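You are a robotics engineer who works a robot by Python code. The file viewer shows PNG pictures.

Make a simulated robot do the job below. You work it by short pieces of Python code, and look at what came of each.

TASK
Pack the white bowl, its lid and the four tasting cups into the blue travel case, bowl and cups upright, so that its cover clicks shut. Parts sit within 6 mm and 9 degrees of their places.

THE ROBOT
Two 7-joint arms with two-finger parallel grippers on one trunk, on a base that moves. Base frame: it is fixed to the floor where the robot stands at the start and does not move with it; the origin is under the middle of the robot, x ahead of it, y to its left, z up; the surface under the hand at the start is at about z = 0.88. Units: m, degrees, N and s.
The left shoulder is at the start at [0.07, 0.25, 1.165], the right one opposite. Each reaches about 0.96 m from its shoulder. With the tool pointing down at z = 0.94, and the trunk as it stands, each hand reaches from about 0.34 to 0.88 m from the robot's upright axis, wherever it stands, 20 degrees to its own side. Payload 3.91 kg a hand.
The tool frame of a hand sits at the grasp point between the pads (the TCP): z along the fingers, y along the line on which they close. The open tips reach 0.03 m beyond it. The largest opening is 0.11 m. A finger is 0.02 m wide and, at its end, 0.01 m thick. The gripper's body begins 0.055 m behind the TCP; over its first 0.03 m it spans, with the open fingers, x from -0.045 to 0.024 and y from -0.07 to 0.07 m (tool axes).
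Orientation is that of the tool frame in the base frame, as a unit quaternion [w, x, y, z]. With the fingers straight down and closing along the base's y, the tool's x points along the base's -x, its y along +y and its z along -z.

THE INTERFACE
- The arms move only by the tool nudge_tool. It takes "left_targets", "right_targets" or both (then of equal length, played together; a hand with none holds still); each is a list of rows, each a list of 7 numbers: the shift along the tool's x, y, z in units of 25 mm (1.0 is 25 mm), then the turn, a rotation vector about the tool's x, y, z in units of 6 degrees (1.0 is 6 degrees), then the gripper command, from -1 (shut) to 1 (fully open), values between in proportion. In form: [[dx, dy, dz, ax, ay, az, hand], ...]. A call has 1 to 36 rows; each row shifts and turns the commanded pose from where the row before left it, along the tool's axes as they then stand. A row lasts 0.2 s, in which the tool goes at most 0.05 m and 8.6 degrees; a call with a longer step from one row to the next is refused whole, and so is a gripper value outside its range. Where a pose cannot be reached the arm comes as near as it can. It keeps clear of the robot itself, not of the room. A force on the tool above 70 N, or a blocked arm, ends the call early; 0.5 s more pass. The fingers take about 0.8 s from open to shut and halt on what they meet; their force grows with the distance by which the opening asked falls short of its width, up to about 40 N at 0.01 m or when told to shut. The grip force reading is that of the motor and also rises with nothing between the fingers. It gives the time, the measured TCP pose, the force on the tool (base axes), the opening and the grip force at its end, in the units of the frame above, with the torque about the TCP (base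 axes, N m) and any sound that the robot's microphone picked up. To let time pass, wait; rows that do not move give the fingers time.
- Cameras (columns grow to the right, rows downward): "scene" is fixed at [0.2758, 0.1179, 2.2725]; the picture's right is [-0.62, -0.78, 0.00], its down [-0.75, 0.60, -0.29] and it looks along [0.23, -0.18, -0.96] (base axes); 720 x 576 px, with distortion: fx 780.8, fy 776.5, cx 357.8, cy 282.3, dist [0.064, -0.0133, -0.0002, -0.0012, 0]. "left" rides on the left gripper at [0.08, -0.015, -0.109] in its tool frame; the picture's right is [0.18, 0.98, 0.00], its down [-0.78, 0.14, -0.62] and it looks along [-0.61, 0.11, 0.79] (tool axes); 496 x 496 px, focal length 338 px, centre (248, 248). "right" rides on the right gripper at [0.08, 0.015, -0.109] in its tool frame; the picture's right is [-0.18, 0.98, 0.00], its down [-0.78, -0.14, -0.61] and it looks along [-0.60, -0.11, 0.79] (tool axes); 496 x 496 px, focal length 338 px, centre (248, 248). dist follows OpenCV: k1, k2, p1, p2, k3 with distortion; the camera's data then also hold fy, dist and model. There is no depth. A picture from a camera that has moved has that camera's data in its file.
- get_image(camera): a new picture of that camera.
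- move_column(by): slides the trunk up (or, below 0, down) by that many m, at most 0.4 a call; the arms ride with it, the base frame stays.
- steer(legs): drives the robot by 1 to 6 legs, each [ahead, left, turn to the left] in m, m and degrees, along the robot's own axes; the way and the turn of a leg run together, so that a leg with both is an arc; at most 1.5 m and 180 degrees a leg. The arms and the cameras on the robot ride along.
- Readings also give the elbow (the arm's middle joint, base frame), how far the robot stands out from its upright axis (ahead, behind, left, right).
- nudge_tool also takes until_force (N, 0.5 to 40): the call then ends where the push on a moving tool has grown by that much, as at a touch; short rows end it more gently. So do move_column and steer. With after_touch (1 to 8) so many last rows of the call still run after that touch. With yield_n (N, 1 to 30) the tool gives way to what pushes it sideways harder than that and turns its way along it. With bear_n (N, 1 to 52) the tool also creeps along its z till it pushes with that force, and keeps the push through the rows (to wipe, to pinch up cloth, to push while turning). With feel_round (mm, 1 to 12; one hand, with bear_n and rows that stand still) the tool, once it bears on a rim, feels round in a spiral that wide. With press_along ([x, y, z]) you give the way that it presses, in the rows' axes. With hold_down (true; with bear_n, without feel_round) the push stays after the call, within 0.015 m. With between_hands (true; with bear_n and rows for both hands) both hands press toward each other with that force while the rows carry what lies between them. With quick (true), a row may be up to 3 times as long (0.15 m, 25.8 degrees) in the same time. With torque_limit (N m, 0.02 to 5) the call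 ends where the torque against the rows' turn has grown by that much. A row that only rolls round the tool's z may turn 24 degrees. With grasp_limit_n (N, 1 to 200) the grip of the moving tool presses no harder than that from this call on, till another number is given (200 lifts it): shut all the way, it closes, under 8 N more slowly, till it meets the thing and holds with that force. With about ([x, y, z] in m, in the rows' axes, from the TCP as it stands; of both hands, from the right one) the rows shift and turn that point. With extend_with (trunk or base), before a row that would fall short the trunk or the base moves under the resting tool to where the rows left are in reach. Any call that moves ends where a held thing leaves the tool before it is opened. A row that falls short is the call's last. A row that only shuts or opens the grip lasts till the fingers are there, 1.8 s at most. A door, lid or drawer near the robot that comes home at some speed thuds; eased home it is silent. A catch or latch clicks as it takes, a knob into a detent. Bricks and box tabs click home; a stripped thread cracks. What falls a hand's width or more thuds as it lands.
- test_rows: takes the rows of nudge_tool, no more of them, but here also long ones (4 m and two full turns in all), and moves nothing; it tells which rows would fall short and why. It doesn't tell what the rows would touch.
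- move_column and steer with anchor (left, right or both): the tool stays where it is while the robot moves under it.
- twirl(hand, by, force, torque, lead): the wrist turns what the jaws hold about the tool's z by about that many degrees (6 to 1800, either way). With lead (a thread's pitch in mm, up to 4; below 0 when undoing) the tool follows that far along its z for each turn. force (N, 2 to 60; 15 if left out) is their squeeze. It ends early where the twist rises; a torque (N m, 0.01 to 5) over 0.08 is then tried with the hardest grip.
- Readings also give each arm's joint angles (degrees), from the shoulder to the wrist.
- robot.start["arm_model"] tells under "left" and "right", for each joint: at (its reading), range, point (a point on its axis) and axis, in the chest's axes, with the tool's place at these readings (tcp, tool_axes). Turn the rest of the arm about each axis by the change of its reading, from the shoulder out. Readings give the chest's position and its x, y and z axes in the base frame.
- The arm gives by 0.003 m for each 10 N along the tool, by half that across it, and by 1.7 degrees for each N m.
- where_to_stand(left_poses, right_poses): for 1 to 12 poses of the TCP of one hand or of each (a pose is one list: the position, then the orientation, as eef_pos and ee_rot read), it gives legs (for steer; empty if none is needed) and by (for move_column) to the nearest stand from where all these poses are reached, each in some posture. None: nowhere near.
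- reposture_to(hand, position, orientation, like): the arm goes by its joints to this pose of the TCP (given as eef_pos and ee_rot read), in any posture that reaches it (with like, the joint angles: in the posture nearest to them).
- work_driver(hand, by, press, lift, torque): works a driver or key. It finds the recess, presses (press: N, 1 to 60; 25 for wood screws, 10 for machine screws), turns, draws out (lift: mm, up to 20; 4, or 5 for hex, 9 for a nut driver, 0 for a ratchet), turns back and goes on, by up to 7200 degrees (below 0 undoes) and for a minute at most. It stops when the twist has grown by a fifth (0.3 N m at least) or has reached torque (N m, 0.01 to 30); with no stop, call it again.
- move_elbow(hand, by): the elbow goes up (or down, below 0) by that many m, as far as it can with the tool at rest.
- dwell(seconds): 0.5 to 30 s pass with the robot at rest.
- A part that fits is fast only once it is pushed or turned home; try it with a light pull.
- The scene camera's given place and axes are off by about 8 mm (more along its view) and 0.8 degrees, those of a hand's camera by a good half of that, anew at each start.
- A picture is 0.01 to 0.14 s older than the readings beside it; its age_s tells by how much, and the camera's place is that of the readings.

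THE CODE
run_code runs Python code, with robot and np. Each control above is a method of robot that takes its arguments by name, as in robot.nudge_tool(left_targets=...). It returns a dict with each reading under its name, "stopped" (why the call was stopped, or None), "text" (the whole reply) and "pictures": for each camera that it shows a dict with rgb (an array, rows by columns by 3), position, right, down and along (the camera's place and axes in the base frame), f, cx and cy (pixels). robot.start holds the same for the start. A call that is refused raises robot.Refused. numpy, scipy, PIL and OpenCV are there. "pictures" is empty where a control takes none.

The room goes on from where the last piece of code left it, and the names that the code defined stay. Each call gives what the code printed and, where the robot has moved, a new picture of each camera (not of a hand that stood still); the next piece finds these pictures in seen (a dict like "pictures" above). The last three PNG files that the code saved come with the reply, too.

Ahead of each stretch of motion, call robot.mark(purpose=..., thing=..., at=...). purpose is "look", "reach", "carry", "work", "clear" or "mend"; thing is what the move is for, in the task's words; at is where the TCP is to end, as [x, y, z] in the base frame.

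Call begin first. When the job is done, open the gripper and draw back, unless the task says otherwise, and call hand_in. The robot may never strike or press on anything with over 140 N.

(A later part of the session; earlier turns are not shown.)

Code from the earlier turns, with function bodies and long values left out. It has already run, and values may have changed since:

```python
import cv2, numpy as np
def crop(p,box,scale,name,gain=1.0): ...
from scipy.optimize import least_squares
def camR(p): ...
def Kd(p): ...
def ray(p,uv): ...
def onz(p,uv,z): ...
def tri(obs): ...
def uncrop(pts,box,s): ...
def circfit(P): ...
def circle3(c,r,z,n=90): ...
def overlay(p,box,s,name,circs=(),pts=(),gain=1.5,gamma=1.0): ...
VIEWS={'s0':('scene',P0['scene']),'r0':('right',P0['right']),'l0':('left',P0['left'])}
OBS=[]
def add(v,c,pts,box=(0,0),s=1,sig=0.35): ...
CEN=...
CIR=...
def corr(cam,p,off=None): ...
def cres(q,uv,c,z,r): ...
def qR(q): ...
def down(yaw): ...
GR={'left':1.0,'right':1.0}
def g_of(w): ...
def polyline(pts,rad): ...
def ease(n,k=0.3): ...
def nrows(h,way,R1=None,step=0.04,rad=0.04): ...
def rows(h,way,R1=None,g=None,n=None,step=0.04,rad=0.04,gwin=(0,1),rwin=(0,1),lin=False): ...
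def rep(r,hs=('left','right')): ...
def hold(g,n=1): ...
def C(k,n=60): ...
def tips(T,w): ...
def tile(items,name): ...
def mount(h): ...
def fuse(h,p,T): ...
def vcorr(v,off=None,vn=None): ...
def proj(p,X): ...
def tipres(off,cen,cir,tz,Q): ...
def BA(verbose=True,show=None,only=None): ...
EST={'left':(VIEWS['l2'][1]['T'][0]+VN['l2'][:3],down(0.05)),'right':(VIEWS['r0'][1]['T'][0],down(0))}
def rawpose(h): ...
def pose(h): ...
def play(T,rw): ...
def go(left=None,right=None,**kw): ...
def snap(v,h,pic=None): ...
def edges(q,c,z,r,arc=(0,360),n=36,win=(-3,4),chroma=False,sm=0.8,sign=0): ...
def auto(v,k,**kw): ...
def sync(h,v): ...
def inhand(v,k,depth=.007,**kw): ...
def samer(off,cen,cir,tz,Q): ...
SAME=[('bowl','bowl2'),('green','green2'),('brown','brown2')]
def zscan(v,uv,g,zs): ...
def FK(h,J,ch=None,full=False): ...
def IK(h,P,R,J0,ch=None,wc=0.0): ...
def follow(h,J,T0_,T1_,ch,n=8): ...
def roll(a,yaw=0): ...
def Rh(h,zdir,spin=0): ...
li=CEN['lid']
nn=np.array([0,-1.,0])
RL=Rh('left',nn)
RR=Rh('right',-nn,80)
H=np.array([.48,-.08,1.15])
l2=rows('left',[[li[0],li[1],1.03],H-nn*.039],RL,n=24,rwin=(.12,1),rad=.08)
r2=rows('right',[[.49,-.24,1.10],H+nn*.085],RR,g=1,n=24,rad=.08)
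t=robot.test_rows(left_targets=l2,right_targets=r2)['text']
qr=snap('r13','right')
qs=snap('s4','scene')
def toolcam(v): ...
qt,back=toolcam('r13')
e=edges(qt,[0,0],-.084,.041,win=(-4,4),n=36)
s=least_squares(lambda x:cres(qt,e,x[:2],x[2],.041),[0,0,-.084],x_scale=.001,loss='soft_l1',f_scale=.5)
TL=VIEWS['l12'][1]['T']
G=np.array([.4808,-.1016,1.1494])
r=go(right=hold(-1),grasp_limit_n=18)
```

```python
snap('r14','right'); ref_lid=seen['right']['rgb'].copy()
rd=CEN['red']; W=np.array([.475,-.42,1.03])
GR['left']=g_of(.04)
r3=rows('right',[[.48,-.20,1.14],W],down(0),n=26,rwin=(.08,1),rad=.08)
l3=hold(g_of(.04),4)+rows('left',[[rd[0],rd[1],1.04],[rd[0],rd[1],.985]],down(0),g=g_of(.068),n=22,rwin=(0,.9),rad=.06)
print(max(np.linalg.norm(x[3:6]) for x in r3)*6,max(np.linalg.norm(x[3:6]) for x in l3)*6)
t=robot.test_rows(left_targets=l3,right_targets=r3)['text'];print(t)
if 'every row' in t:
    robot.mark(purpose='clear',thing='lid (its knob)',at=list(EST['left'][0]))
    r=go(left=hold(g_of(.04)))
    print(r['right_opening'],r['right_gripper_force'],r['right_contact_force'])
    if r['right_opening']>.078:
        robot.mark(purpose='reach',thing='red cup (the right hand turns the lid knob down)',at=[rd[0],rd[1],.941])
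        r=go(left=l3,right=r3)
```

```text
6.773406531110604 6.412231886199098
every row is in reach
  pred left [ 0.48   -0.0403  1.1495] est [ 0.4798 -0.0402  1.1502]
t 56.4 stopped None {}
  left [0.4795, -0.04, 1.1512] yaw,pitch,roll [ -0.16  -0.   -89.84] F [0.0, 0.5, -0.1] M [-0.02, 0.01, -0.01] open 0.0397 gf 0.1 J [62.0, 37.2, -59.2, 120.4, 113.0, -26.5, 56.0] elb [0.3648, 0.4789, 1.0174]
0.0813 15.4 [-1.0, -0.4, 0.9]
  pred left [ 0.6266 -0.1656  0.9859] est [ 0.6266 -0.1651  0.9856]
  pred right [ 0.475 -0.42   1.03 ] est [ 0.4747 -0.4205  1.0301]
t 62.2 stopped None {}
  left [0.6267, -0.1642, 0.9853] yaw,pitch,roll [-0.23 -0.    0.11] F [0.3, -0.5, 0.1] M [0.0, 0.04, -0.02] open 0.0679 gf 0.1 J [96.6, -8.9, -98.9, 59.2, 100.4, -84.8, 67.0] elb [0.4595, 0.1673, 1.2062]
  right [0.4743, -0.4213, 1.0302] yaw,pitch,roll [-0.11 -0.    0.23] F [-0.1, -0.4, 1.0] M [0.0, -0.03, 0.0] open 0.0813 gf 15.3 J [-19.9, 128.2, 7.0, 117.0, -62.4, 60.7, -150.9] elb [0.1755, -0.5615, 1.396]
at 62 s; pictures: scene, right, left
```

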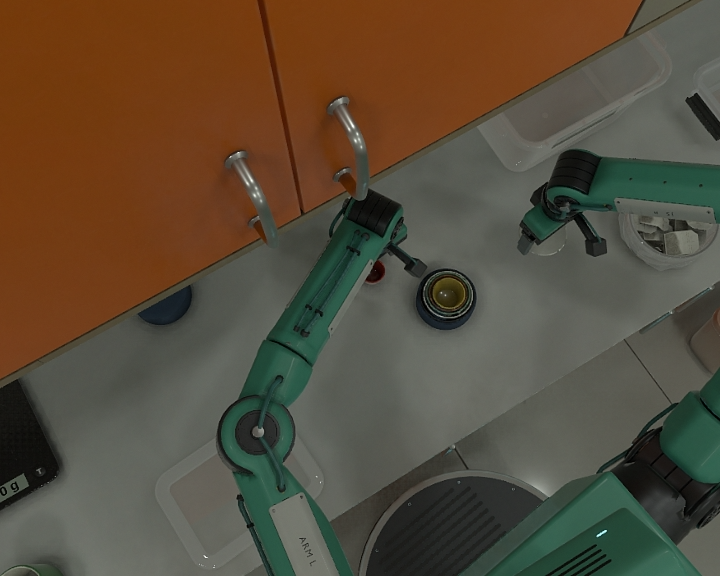

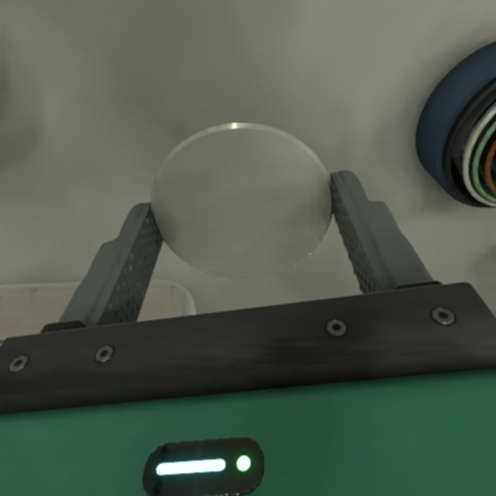

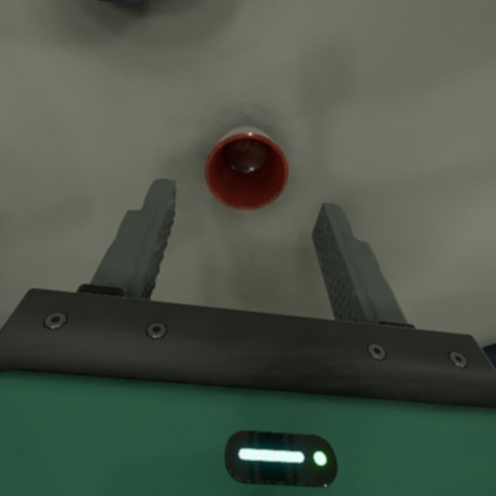

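```python
ql=snap('l13','left');qr=snap('r15','right')
e=auto('l13','red',chroma=True,win=(-4,4),sig=.6)
BA(show=['l13'],only=['red','yellow2'])
sync('left','l13')
rd=CEN['red'];zr=CIR['red'][1]+.03-.0052
r=go(left=rows('left',[[rd[0],rd[1],.965],[rd[0],rd[1],zr]],down(0),n=5,g=g_of(.062)))
print('depth by reading',CIR['red'][1]-(EST['left'][0][2]-.03))
r=go(left=hold(-1),grasp_limit_n=12)
c=CEN['y2'].copy()
if .043<r['left_opening']<.05:
    robot.mark(purpose='carry',thing='red cup',at=[c[0],c[1],.974])
    r=go(left=rows('left',[[rd[0],rd[1],1.04],[c[0],c[1],1.04],[c[0],c[1],1.014]],down(0),step=.035))
print(r['right_opening'],r['right_gripper_force'])
```

```text
l13 red 36
   l13 red 36 rms 0.27;
scene [-13.7   0.6   3.7] [ 0.65 -0.32 -0.41] sd [4.6 3.8 1.4] [0.16 0.18 0.05]
left [-0.6 -2.1 -3.3] [0.12 0.33 0.74] sd [0.3 0.5 1.2] [0.08 0.08 0.06]
right [ 2.7 -1.3  1.2] [-0.04 -0.04 -0.06] sd [0.3 0.5 1.2] [0.08 0.07 0.07]
l13 TCP [ 0.6262 -0.1657  0.9859] [-0.3 -0.3  0.5] [-0.01 -0.01 -0.  ]
table 0.8815 +- 0.0012 tip [0.0096 0.0299]
red         c [ 0.6266 -0.1658] +-[0.7 0.2] z 0.9167 +-1.2 h 35.3 D 47.6 +-0.1
yellow2     c [ 0.5032 -0.2407] +-[0.7 0.2] z 0.9427 +-1.3 h 61.2 D 58.6 +-0.2
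  pred left [ 0.6266 -0.1658  0.9415] est [ 0.6267 -0.1671  0.9416]
t 63.8 stopped None {}
  left [0.6268, -0.1692, 0.9416] yaw,pitch,roll [-0.23 -0.11  0.11] F [0.6, -0.2, -0.1] M [0.01, 0.02, 0.03] open 0.0621 gf 0.0 J [92.8, -9.5, -100.2, 58.3, 97.6, -82.2, 67.0] elb [0.4591, 0.163, 1.1828]
depth by reading 0.005175695474263775
  pred left [ 0.6267 -0.1671  0.9416] est [ 0.6275 -0.1668  0.9417]
t 65.3 stopped None {}
  left [0.6286, -0.1663, 0.942] yaw,pitch,roll [-0.11  0.11 -0.23] F [-0.5, 0.2, 0.6] M [0.04, -0.02, -0.01] open 0.047 gf 10.0 J [92.7, -9.3, -100.0, 58.4, 97.8, -82.2, 66.8] elb [0.4611, 0.1666, 1.1793]
  pred left [ 0.5032 -0.2407  1.014 ] est [ 0.503 -0.241  1.014]
t 67.6 stopped None {}
  left [0.5028, -0.2414, 1.0139] yaw,pitch,roll [ 0.23  0.   -0.  ] F [0.0, 1.5, -0.2] M [-0.01, -0.02, 0.04] open 0.047 gf 9.8 J [101.1, -15.0, -96.4, 71.0, 103.0, -84.6, 85.2] elb [0.4435, 0.1264, 1.2401]
0.0813 15.0
at 68 s; pictures: scene, left
```

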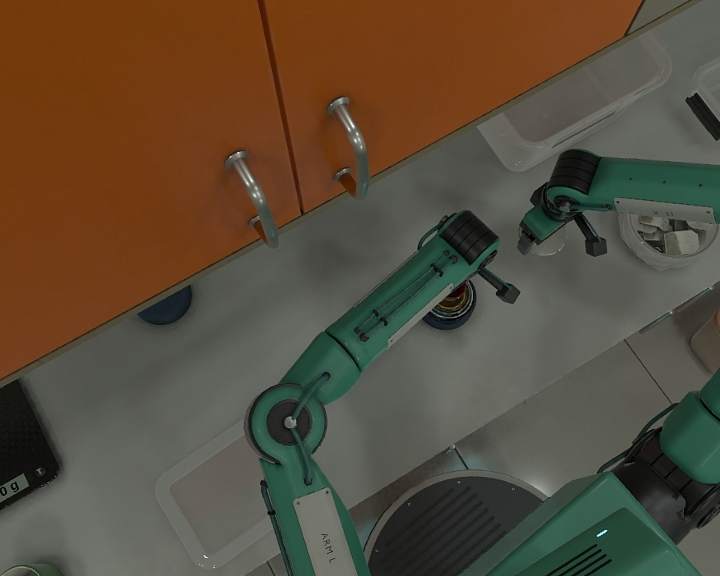

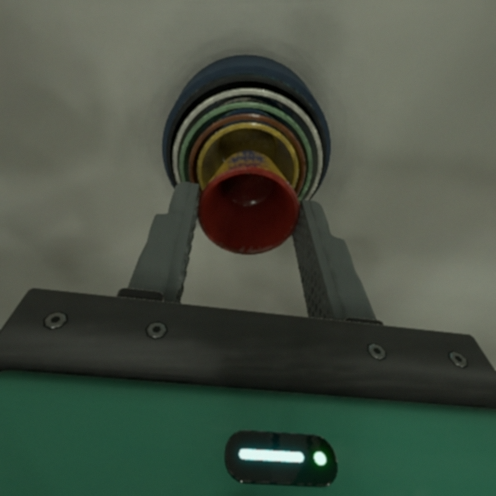

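```python
ql=snap('l14','left')
d,hc=inhand('l14','red',chroma=True,win=(-4,4),depth=.005)
e=auto('l14','bowl2',win=(-3,3),sign=-1,arc=(90,270),n=18)
e1=auto('l14','yellow2',win=(-3,3),sign=-1,arc=(100,260),n=14)
auto('l14','casebase',win=(-3,3),sign=1,arc=(145,215),n=8); auto('l14','shoulder',win=(-3,3),sign=1,arc=(85,115),n=4);auto('l14','shoulder',win=(-3,3),sign=1,arc=(245,275),n=4)
BA(show=['l14'],only=['yellow2','bowl2','shoulder'])
overlay(vcorr('l14'),(150,45,345,265),4.5,'a.png',[C('yellow2'),hc,C('bowl2')],np.r_[e,e1],gain=1.8,gamma=.8)
sync('left','l14')
c=CEN['y2']-d[:2]*.7
if np.abs(d[:2]).max()<.003:
    r=go(left=rows('left',[[c[0],c[1],1.0],[c[0],c[1],.979]],down(0),n=5))
    r=go(left=rows('left',[[c[0],c[1],.966]],down(0),n=7,lin=True),until_force=3)
```

```text
in hand red offset mm [-0.2  0.3] depth 4.3 rms 0.42 36
l14 bowl2 18
l14 yellow2 14
l14 casebase 8
l14 shoulder 4
l14 shoulder 4
   l14 bowl2 18 rms 0.12;   l14 yellow2 14 rms 0.15;   l14 casebase 8 rms 0.14;   l14 shoulder 4 rms 0.24;   l14 shoulder 4 rms 0.11;
scene [-13.9   0.6   3.7] [ 0.66 -0.32 -0.41] sd [4.6 3.8 1.4] [0.16 0.18 0.05]
left [-0.6 -2.1 -3.1] [0.12 0.34 0.75] sd [0.3 0.5 1.2] [0.08 0.08 0.06]
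right [ 2.7 -1.3  1.4] [-0.05 -0.04 -0.07] sd [0.3 0.5 1.2] [0.07 0.07 0.07]
l14 TCP [ 0.5025 -0.2414  1.0138] [0.4 0.6 0.3] [0.05 0.   0.  ]
table 0.8812 +- 0.0012 tip [0.0096 0.0299]
shoulder    c [ 0.5048 -0.2409] +-[0.7 0.2] z 0.9179 +-1.2 h 36.7 D 106.5 +-0.2
bowl2       c [ 0.5039 -0.2406] +-[0.7 0.2] z 0.9336 +-1.2 h 52.4 D 89.6 +-0.1
yellow2     c [ 0.5032 -0.2407] +-[0.7 0.2] z 0.9426 +-1.2 h 61.3 D 58.6 +-0.2
  pred left [ 0.5033 -0.2409  0.979 ] est [ 0.5029 -0.2406  0.9792]
t 68.9 stopped None {}
  left [0.5023, -0.2401, 0.9794] yaw,pitch,roll [ 0.23  0.   -0.  ] F [0.3, 0.0, -0.3] M [0.04, -0.01, -0.01] open 0.047 gf 9.6 J [98.0, -14.9, -98.4, 71.5, 100.6, -82.4, 85.5] elb [0.449, 0.1293, 1.2148]
  pred left [ 0.5033 -0.2409  0.966 ] est [ 0.5025 -0.2408  0.9758]
t 70.2 stopped stopped in row 4 (left hand): the force on the tool changed by as much as was asked; the commanded pose now lies on the row's line, as far along as the tool got {}
  left [0.5025, -0.2408, 0.9758] yaw,pitch,roll [ 0.23  0.   -0.  ] F [-0.5, -0.5, 1.0] M [0.05, -0.01, 0.01] open 0.047 gf 10.2 J [97.7, -15.1, -98.5, 71.3, 100.3, -82.3, 85.5] elb [0.4479, 0.1287, 1.2125]
  TEXT ["stopped in row 4 (left hand): the force on the tool changed by as much as was asked; the commanded pose now lies on the row's line, as far along as the tool got"]
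at 70 s; pictures: scene, left, a.png
```

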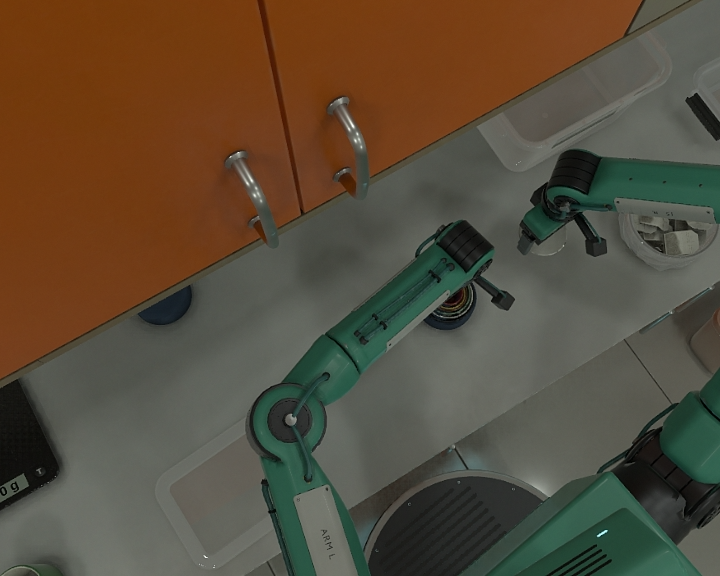

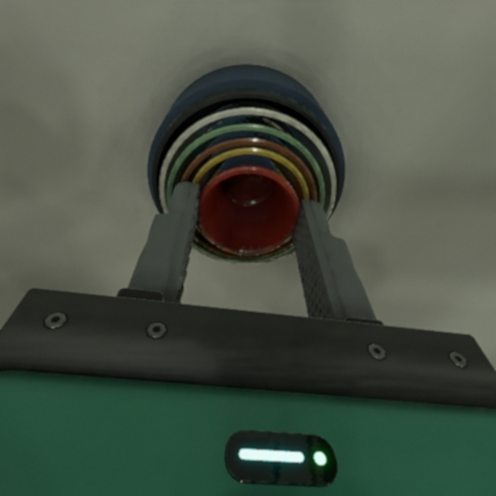

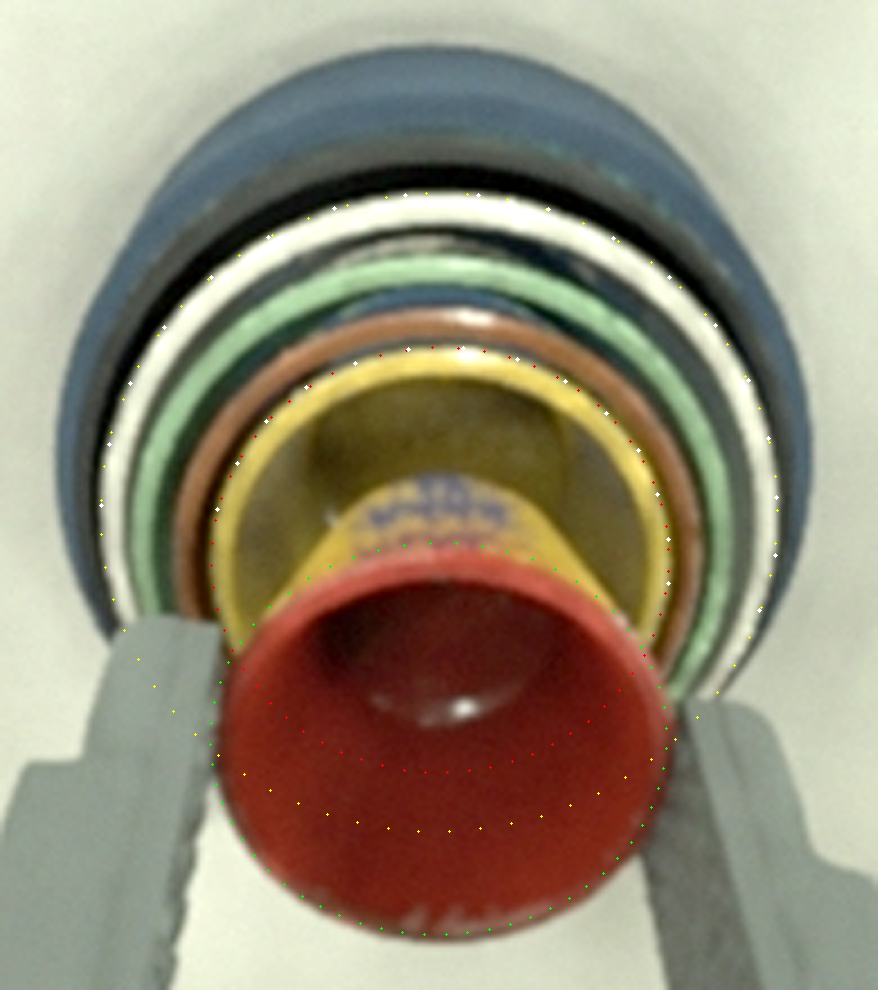

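```python
cv=CEN['cover'];P=EST['left'][0]; c=np.array([.5036,-.2407])
GR['left']=g_of(.057)
ll=rows('left',[[P[0],P[1],1.025],[cv[0]-.02,cv[1]-.02,1.025],[cv[0],cv[1],1.0]],down(0),g=g_of(.05),n=21,gwin=(.3,.9),rad=.04)
rr=hold(-1,6)+rows('right',[[c[0],c[1],1.03],[c[0],c[1],1.012]],down(0),n=11)+hold(-1,4)
t=robot.test_rows(left_targets=ll+[[0,0,.8,0,0,0,0]]*2,right_targets=rr+hold(-1,2))['text'];print(t,max(np.linalg.norm(x[:3]) for x in ll))
if 'every row' in t:
    robot.mark(purpose='clear',thing='red cup',at=[P[0],P[1],1.025])
    r=go(left=hold(g_of(.057)))
    snap('l15','left',robot.get_image(camera='left')['pictures']['left'])
    robot.mark(purpose='carry',thing='lid (the left hand goes to the cover)',at=[c[0],c[1],.975])
    r=go(left=ll,right=rr)
```

```text
every row is in reach 1.5143793681643565
  pred left [ 0.5025 -0.2408  0.9758] est [ 0.5027 -0.2406  0.9758]
t 70.9 stopped None {}
  left [0.503, -0.2403, 0.9758] yaw,pitch,roll [0.23 0.11 0.11] F [0.2, -0.6, 0.9] M [-0.01, 0.0, -0.01] open 0.0569 gf 0.1 J [97.7, -15.0, -98.5, 71.3, 100.4, -82.4, 85.4] elb [0.4479, 0.1287, 1.2125]
  pred left [0.8341 0.1622 1.0001] est [0.8402 0.161  1.0012]
  pred right [ 0.5036 -0.2407  1.012 ] est [ 0.5034 -0.2409  1.012 ]
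t 75.6 stopped None {}
  left [0.8402, 0.161, 1.0012] yaw,pitch,roll [-0.34  0.11 -0.11] F [0.7, 0.1, -0.4] M [0.01, 0.02, -0.04] open 0.0503 gf 0.1 J [92.8, -1.7, -96.7, 10.2, 97.4, -91.5, 11.5] elb [0.471, 0.2161, 1.1828]
  right [0.5031, -0.2413, 1.0119] yaw,pitch,roll [-0.11 -0.    0.23] F [0.4, 0.9, -0.9] M [0.02, -0.01, -0.01] open 0.0813 gf 14.7 J [-45.7, 138.1, 40.3, 118.4, -67.6, 62.1, -123.0] elb [0.2998, -0.5084, 1.3696]
at 76 s; pictures: scene, right, left
```

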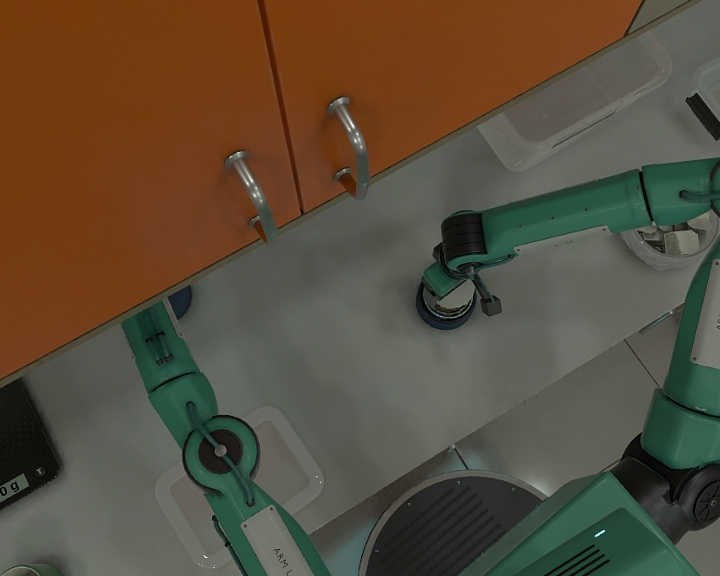

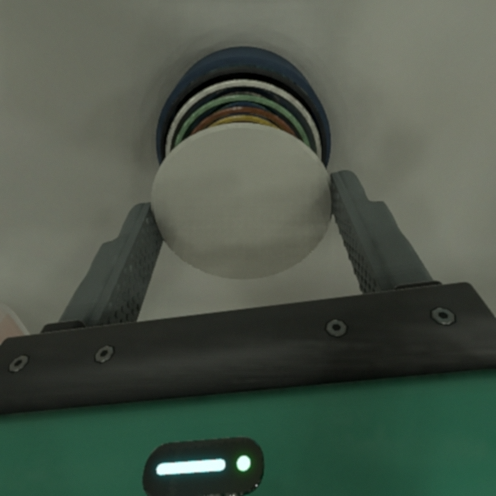

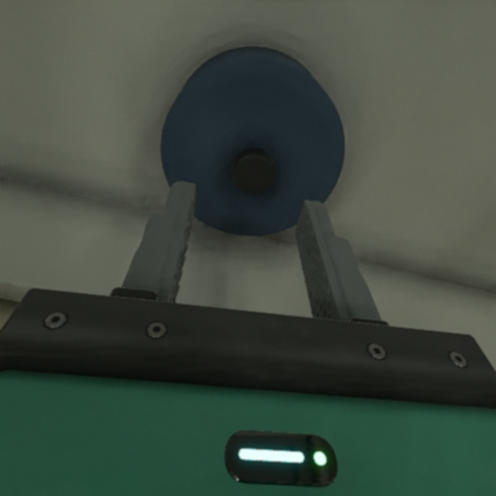

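```python
print(seen['left']['position'],robot.get_image(camera='left')['pictures']['left']['position'])
ql=snap('l16','left');qr=snap('r16','right')
print(VIEWS['l16'][1]['T'][0],VIEWS['r16'][1]['T'][0])
CEN['r2']=CEN['y2'].copy();CIR['red2']=['r2',.945,.0238];SAME.append(('red','red2'))
e=auto('l15','red2',chroma=True,win=(-4,4),sig=.7)
auto('l15','bowl2',win=(-3,3),sign=-1,arc=(100,260),n=18)
auto('r16','bowl2',win=(-3,3),sign=-1,arc=(110,250),n=16);auto('r16','casebase',win=(-3,3),sign=1,arc=(145,215),n=8); auto('r16','shoulder',win=(-3,3),sign=1,arc=(95,120),n=4);auto('r16','shoulder',win=(-3,3),sign=1,arc=(240,265),n=4)
BA(show=['l15','r16'],only=['red2','yellow2','bowl2','shoulder'])
d,hc=inhand('r16','lid',win=(-4,4),depth=.007)
overlay(vcorr('l15'),(140,55,360,275),4.5,'a.png',[C('yellow2'),C('red2'),C('bowl2')],gain=1.8,gamma=.8)
overlay(vcorr('r16'),(140,35,345,290),4,'b.png',[hc,C('bowl2')],gain=1.6,gamma=.8)
overlay(vcorr('l16'),(150,35,360,245),5,'c.png',[C('covertop'),C('coverbase'),C('coverknob',24)],gain=2.2,gamma=.8)
```

```text
[0.7583 0.1454 1.1098] [0.7583 0.1454 1.1098]
[0.83933306 0.16025417 1.00100478] [ 0.50264517 -0.24138289  1.01121089]
l15 red2 31
l15 bowl2 18
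r16 bowl2 16
r16 casebase 8
r16 shoulder 4
r16 shoulder 4
   l15 red2 31 rms 0.94;   l15 bowl2 18 rms 0.15;   r16 bowl2 16 rms 0.13;   r16 casebase 8 rms 0.11;   r16 shoulder 4 rms 0.02;   r16 shoulder 4 rms 0.44;
scene [-13.6   0.4   3.5] [ 0.65 -0.32 -0.41] sd [4.6 3.8 1.4] [0.16 0.18 0.05]
left [-0.7 -2.  -3.3] [0.14 0.36 0.76] sd [0.3 0.5 1.2] [0.08 0.08 0.06]
right [ 2.7 -1.3  1.2] [-0.04 -0.04 -0.07] sd [0.3 0.5 1.2] [0.07 0.07 0.07]
l15 TCP [ 0.5034 -0.2404  0.9756] [ 0.8 -0.3  0.1] [0.02 0.01 0.  ]
r16 TCP [ 0.5034 -0.2409  1.0111] [ 0.7  0.5 -0.1] [ 0.03 -0.03  0.  ]
table 0.8815 +- 0.0012 tip [0.0096 0.0299]
shoulder    c [ 0.5045 -0.2409] +-[0.7 0.2] z 0.9182 +-1.2 h 36.7 D 106.5 +-0.2
bowl2       c [ 0.5037 -0.2406] +-[0.7 0.2] z 0.9338 +-1.1 h 52.4 D 89.6 +-0.1
yellow2     c [ 0.5029 -0.2407] +-[0.7 0.2] z 0.9428 +-1.2 h 61.3 D 58.6 +-0.2
red2        c [ 0.5012 -0.2409] +-[0.8 0.2] z 0.9488 +-1.4 h 67.3 D 47.6 +-0.2
in hand lid offset mm [0.5 0.1] depth 5.8 rms 0.99 35
at 76 s; pictures: a.png, b.png, c.png
```

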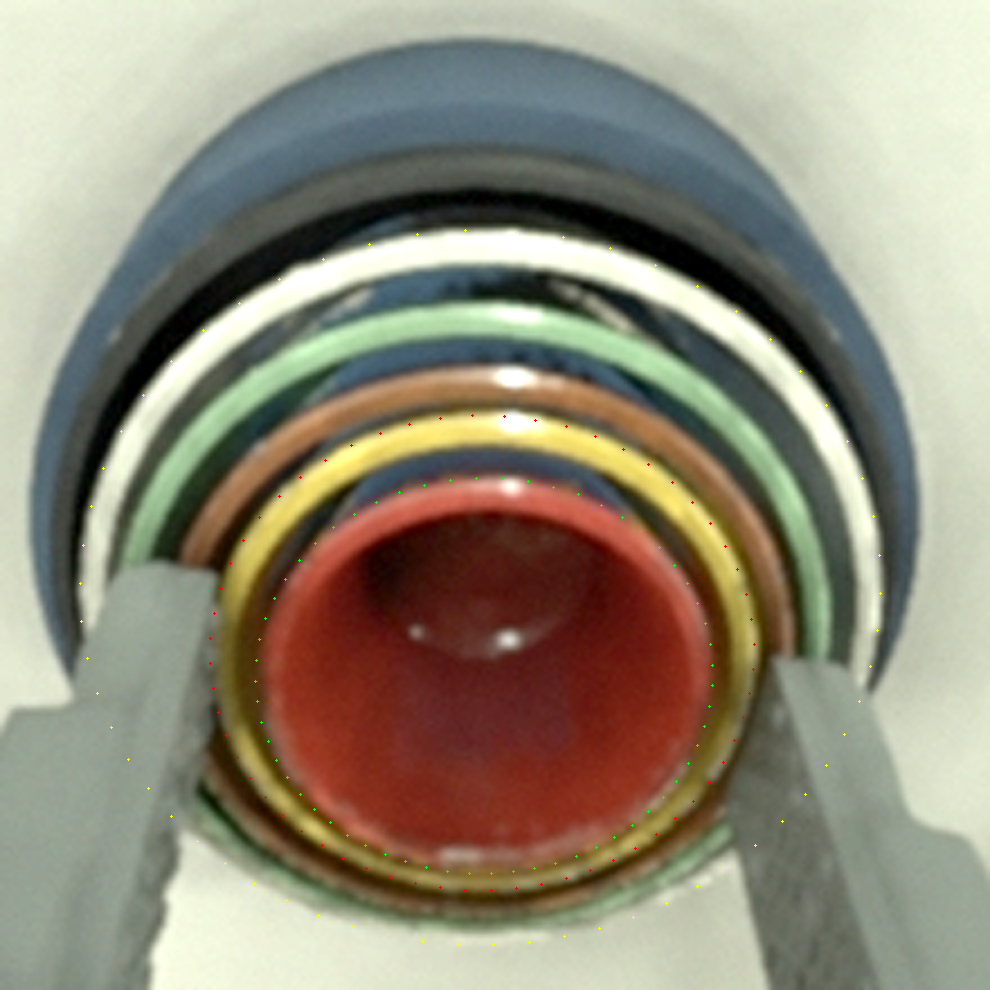

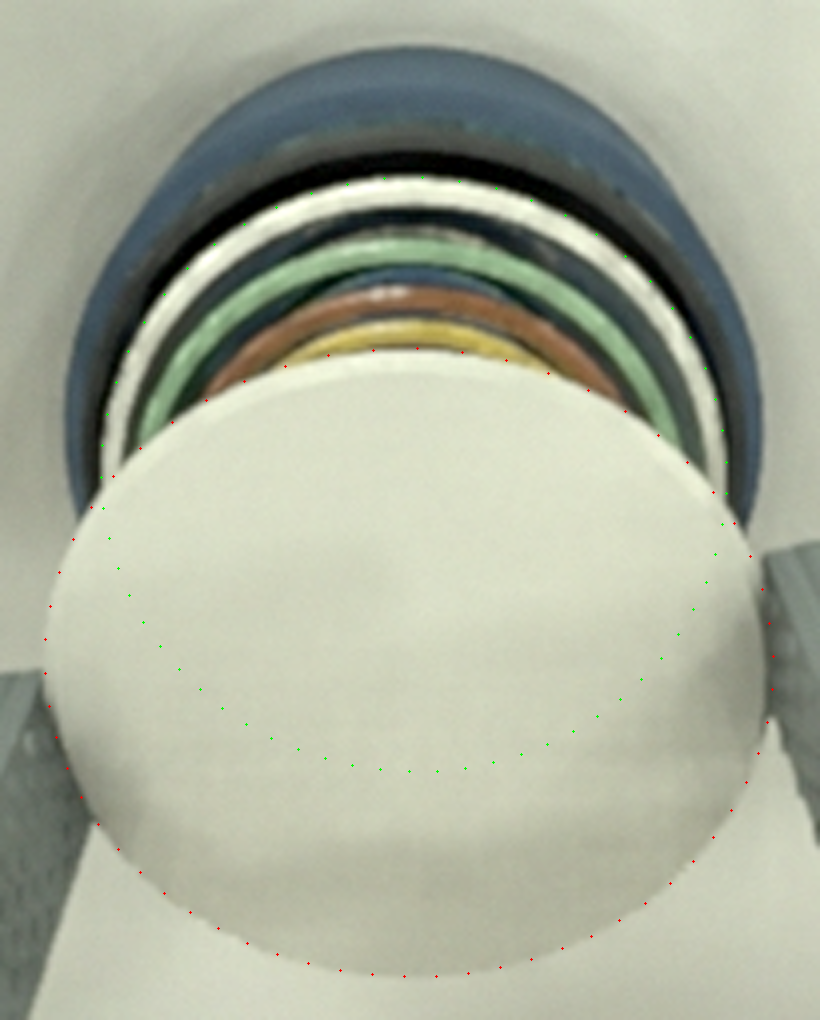

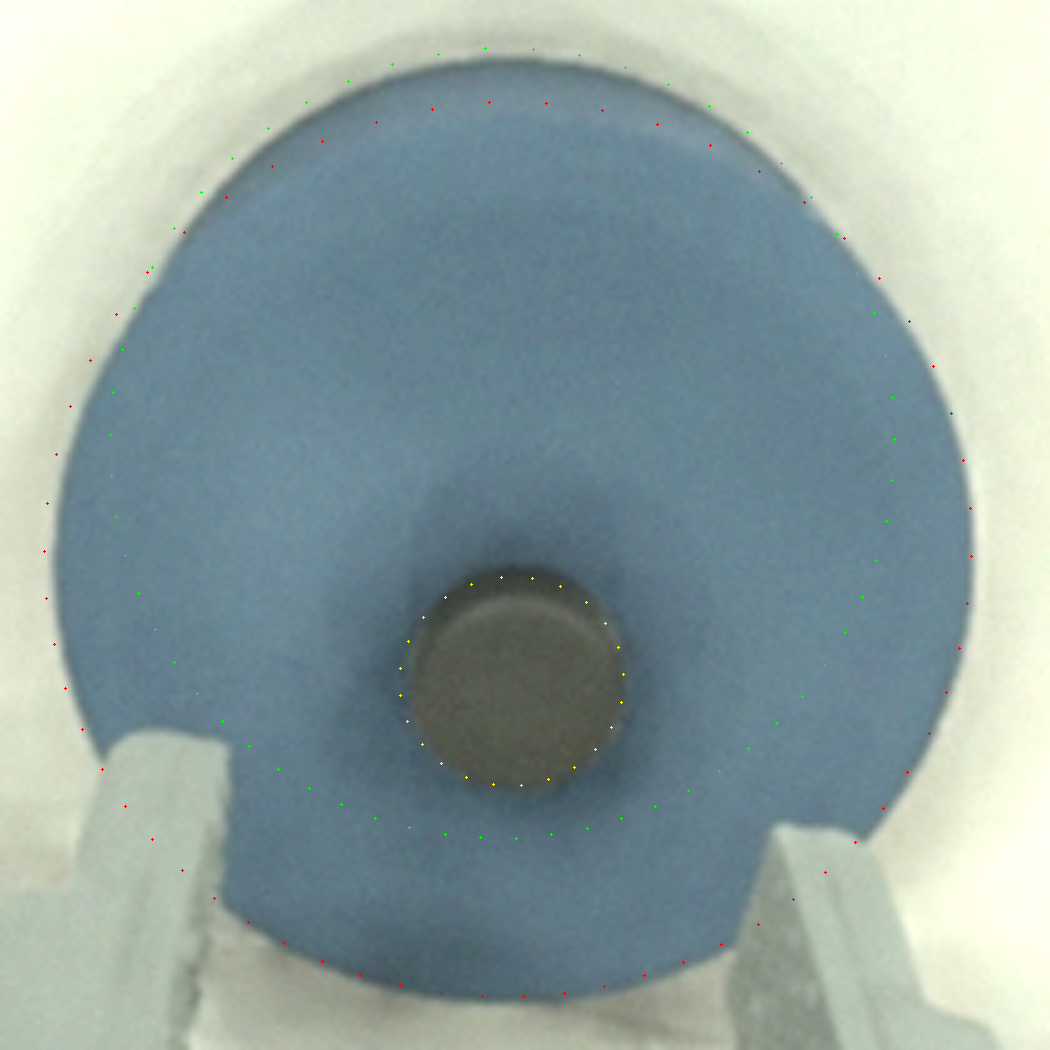

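```python
e=auto('l16','covertop',win=(-3,4),sign=1,arc=(75,125),n=8);e=auto('l16','covertop',win=(-3,4),sign=1,arc=(235,300),n=8);e=auto('l16','covertop',win=(-3,4),sign=1,arc=(-20,20),n=6)
auto('l16','coverbase',win=(-4,3),sign=1,arc=(145,215),n=10)
OBS[:]=[o for o in OBS if o[1] not in('coverknob','red2')]
CIR.pop('red2');CEN.pop('r2');SAME.pop()
add('l16','coverknob',[(410,690),(440,620),(517,590),(595,622),(626,690),(595,765),(517,793),(440,765)],(150,35),5,.6)
add('l0','coverknob',[(472,712),(500,762),(555,778),(615,760),(648,705),(620,660),(560,645),(495,665)],(245,225),10,0.8)
BA(show=['l16'],only=['covertop','coverbase','coverknob','shoulder','lip'])
sync('left','l16');sync('right','r16')
cv=CEN['cover']; c=np.array([.5035,-.2407])-d[:2]*.7
zc=CIR['covertop'][1]+.0035+.03
r=go(left=rows('left',[[cv[0],cv[1],.985],[cv[0],cv[1],zc]],down(0),n=6,g=g_of(.044)),right=rows('right',[[c[0],c[1],1.0],[c[0],c[1],.983]],down(0),n=6))
r=go(right=rows('right',[[c[0],c[1],.965]],down(0),n=9,lin=True),until_force=3)
```

```text
l16 covertop 8
l16 covertop 8
l16 covertop 6
l16 coverbase 10
   l16 covertop 8 rms 0.13;   l16 covertop 8 rms 0.32;   l16 covertop 6 rms 0.24;   l16 coverbase 10 rms 0.15;   l16 coverknob 8 rms 0.30;
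scene [-12.1   0.6   3. ] [ 0.65 -0.39 -0.4 ] sd [4.4 3.8 1.4] [0.16 0.17 0.04]
left [-0.7 -2.1 -3.3] [0.11 0.36 0.76] sd [0.3 0.5 1.2] [0.07 0.08 0.06]
right [ 2.7 -1.3  1.2] [-0.06 -0.04 -0.07] sd [0.3 0.5 1.2] [0.07 0.07 0.07]
l16 TCP [0.8389 0.1598 1.0007] [-0.4 -0.4 -0.3] [-0.    0.02  0.  ]
table 0.8813 +- 0.0012 tip [0.0096 0.0299]
lip         c [ 0.5046 -0.2409] +-[0.7 0.2] z 0.9214 +-1.2 h 40.0 D 100.4 +-0.2
coverbase   c [0.8343 0.1623] +-[0.9 0.4] z 0.8813 +-1.2 h -0.0 D 106.5 +-0.6
covertop    c [0.8343 0.1623] +-[0.9 0.4] z 0.9235 +-1.3 h 42.2 D 106.5 +-0.4
coverknob   c [0.8343 0.1623] +-[0.9 0.4] z 0.9402 +-1.3 h 58.9 D 23.9 +-0.3
shoulder    c [ 0.5046 -0.2409] +-[0.7 0.2] z 0.9181 +-1.2 h 36.8 D 106.5 +-0.2
  pred left [0.8343 0.1623 0.957 ] est [0.8336 0.1627 0.9565]
  pred right [ 0.5031 -0.2408  0.983 ] est [ 0.5029 -0.2413  0.9833]
t 77.4 stopped None {}
  left [0.8326, 0.1633, 0.9558] yaw,pitch,roll [ 0.11 -0.   -0.11] F [-0.3, 0.0, 1.7] M [0.0, -0.02, 0.0] open 0.0451 gf 0.0 J [90.0, 3.8, -96.0, 21.6, 95.6, -87.6, 17.9] elb [0.47, 0.2567, 1.1612]
  right [0.5025, -0.2421, 0.9837] yaw,pitch,roll [-0.11 -0.    0.23] F [0.0, 0.1, -0.6] M [-0.02, 0.02, -0.02] open 0.0813 gf 14.9 J [-48.4, 138.8, 38.8, 118.7, -70.5, 59.0, -121.7] elb [0.3115, -0.5045, 1.3615]
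  pred right [ 0.5031 -0.2408  0.965 ] est [ 0.5045 -0.2407  0.9792]
t 79.0 stopped stopped in row 5 (right hand): the force on the tool changed by as much as was asked; the commanded pose now lies on the row's line, as far along as the tool got {}
  right [0.5045, -0.2407, 0.9792] yaw,pitch,roll [-0.11 -0.    0.23] F [0.1, -0.3, 1.3] M [-0.02, 0.0, 0.0] open 0.0813 gf 14.4 J [-48.9, 139.0, 38.5, 118.7, -71.1, 58.3, -121.4] elb [0.3158, -0.5035, 1.3559]
  TEXT ["stopped in row 5 (right hand): the force on the tool changed by as much as was asked; the commanded pose now lies on the row's line, as far along as the tool got"]
at 79 s; pictures: scene, right, left
```

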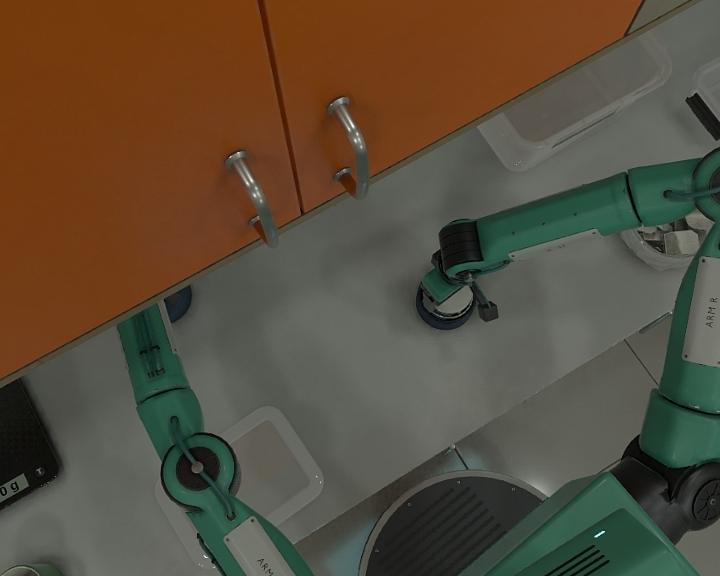

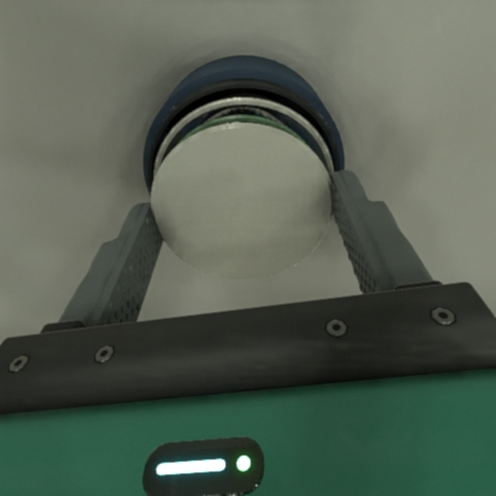

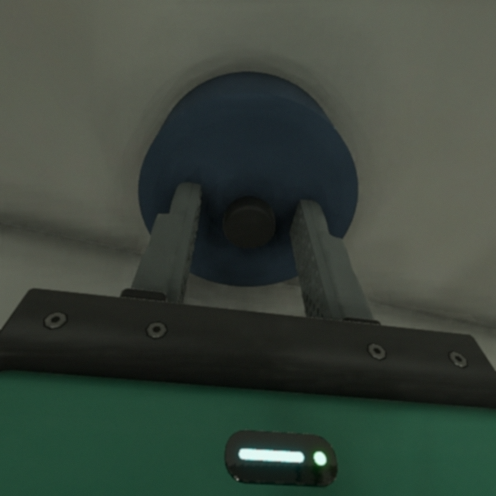

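```python
ql=snap('l17','left');qr=snap('r17','right')
auto('l17','covertop',win=(-4,4),sign=1,arc=(75,125),n=8);auto('l17','covertop',win=(-4,4),sign=1,arc=(235,300),n=8);auto('l17','covertop',win=(-4,4),sign=1,arc=(-15,15),n=6)
auto('l17','coverbase',win=(-4,4),sign=1,arc=(145,215),n=10)
auto('r17','bowl2',win=(-3,3),sign=-1,arc=(125,235),n=14);auto('r17','casebase',win=(-3,3),sign=1,arc=(145,215),n=8); auto('r17','shoulder',win=(-3,3),sign=1,arc=(100,125),n=4);auto('r17','shoulder',win=(-3,3),sign=1,arc=(235,260),n=4)
BA(show=['l17','r17'],only=['covertop','coverbase','coverknob','shoulder','lip'])
sync('left','l17');sync('right','r17')
cv=CEN['cover'];print('left to cover',cv-EST['left'][0][:2],EST['left'][0])
overlay(vcorr('l17'),(130,60,370,300),4.2,'a.png',[C('covertop'),C('coverbase'),C('coverknob',24)],gain=2.2,gamma=.8)
robot.mark(purpose='clear',thing='lid',at=[.5035,-.2407,1.02])
r=go(right=hold(g_of(.093)))
```

```text
l17 covertop 7
l17 covertop 8
l17 covertop 6
l17 coverbase 10
r17 bowl2 14
r17 casebase 8
r17 shoulder 4
r17 shoulder 4
   l17 covertop 7 rms 0.13;   l17 covertop 8 rms 1.70;   l17 covertop 6 rms 0.13;   l17 coverbase 10 rms 0.14;   r17 bowl2 14 rms 0.17;   r17 casebase 8 rms 0.16;   r17 shoulder 4 rms 0.61;   r17 shoulder 4 rms 0.22;
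scene [-12.4   0.4   3.1] [ 0.65 -0.38 -0.42] sd [4.4 3.8 1.4] [0.16 0.17 0.04]
left [-0.8 -2.  -3.3] [0.13 0.38 0.76] sd [0.3 0.5 1.2] [0.07 0.08 0.06]
right [ 2.6 -1.4  1.3] [-0.06 -0.02 -0.07] sd [0.3 0.5 1.1] [0.07 0.07 0.07]
l17 TCP [0.8331 0.1619 0.9567] [ 0.2 -0.2  0.6] [ 0.01 -0.   -0.  ]
r17 TCP [ 0.5034 -0.2413  0.9777] [-0.4 -0.4 -1.2] [ 0.   -0.07  0.  ]
table 0.8813 +- 0.0012 tip [0.0096 0.0299]
lip         c [ 0.5046 -0.2408] +-[0.7 0.2] z 0.9213 +-1.2 h 40.1 D 100.4 +-0.2
coverbase   c [0.8343 0.1624] +-[0.8 0.3] z 0.8812 +-1.2 h -0.1 D 106.5 +-0.5
covertop    c [0.8343 0.1624] +-[0.8 0.3] z 0.9234 +-1.2 h 42.1 D 106.4 +-0.4
coverknob   c [0.8343 0.1624] +-[0.8 0.3] z 0.9400 +-1.3 h 58.8 D 23.9 +-0.3
shoulder    c [ 0.5046 -0.2408] +-[0.7 0.2] z 0.9181 +-1.2 h 36.8 D 106.6 +-0.2
left to cover [0.00087526 0.00011474] [0.83337988 0.16231691 0.95661383]
  pred right [ 0.5039 -0.241   0.9785] est [ 0.5043 -0.2409  0.9787]
t 79.5 stopped None {}
  right [0.5048, -0.2408, 0.9791] yaw,pitch,roll [-0.11 -0.    0.34] F [0.3, 0.0, 0.4] M [-0.01, 0.02, 0.02] open 0.0932 gf 0.0 J [-49.0, 138.9, 38.5, 118.6, -71.0, 58.3, -121.5] elb [0.3158, -0.5035, 1.3559]
at 80 s; pictures: scene, right, a.png
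```

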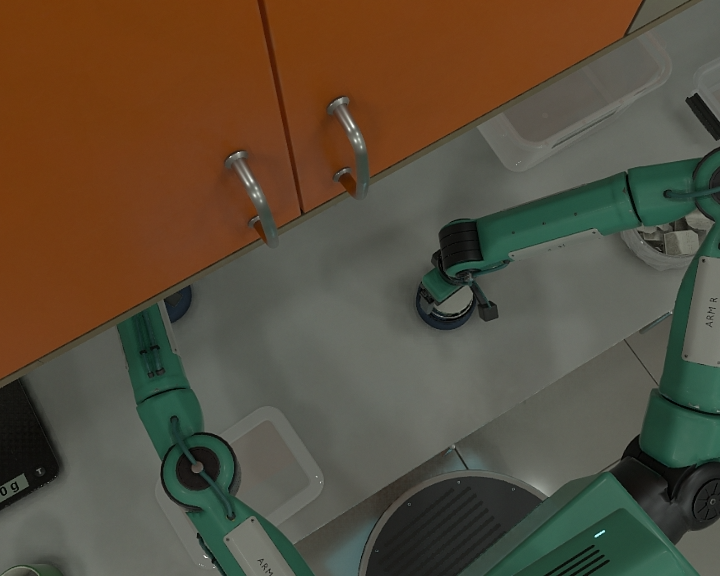

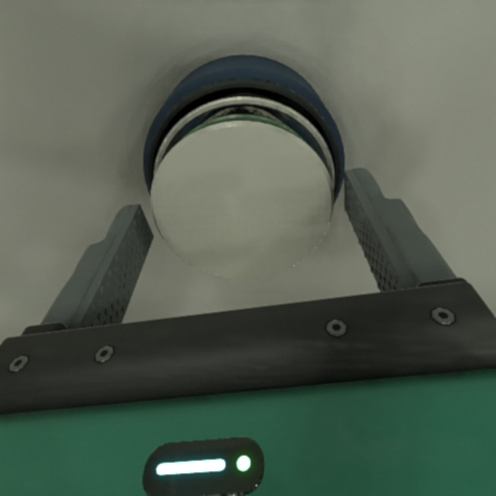

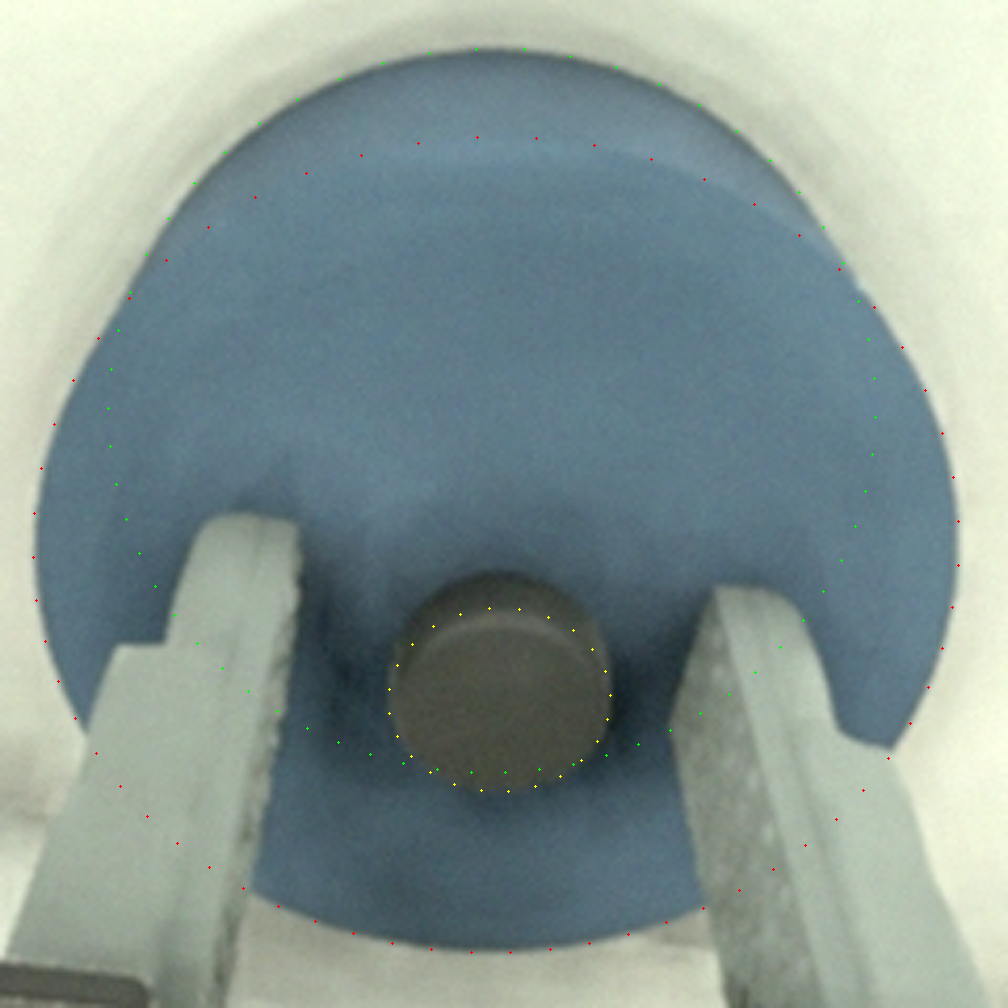

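```python
snap('r18','right')
P=EST['right'][0]
rr=rows('right',[[P[0],P[1],1.04],[.41,-.41,1.13]],down(0),g=1,n=12,gwin=(.3,1),rad=.05)
ll=rows('left',[[cv[0],cv[1],.9565]],down(0),n=2,g=g_of(.036))+hold(-1,10)
t=robot.test_rows(left_targets=ll,right_targets=rr)['text'];print(t)
if 'every row' in t:
    robot.mark(purpose='reach',thing='cover (the right hand draws back)',at=[cv[0],cv[1],.9565])
    r=go(left=ll,right=rr,grasp_limit_n=38)
```

```text
every row is in reach
  pred left [0.8343 0.1624 0.9565] est [0.8337 0.1627 0.9569]
  pred right [ 0.41 -0.41  1.13] est [ 0.4094 -0.4096  1.1296]
t 83.0 stopped None {}
  left [0.8328, 0.1631, 0.9575] yaw,pitch,roll [ 0.23 -0.   -0.11] F [-0.2, 0.1, -0.1] M [-0.09, 0.01, 0.01] open 0.0224 gf 39.8 J [90.0, 4.4, -95.9, 22.4, 95.6, -87.4, 18.2] elb [0.4691, 0.2608, 1.1619]
  right [0.4084, -0.4089, 1.129] yaw,pitch,roll [ 0.    0.   -0.11] F [0.1, 0.7, -1.1] M [0.0, -0.02, 0.01] open 0.1093 gf 0.1 J [-12.8, 105.8, 31.0, 123.5, -67.7, 95.5, -139.3] elb [0.1122, -0.6317, 1.2753]
at 83 s; pictures: scene, right, left
```

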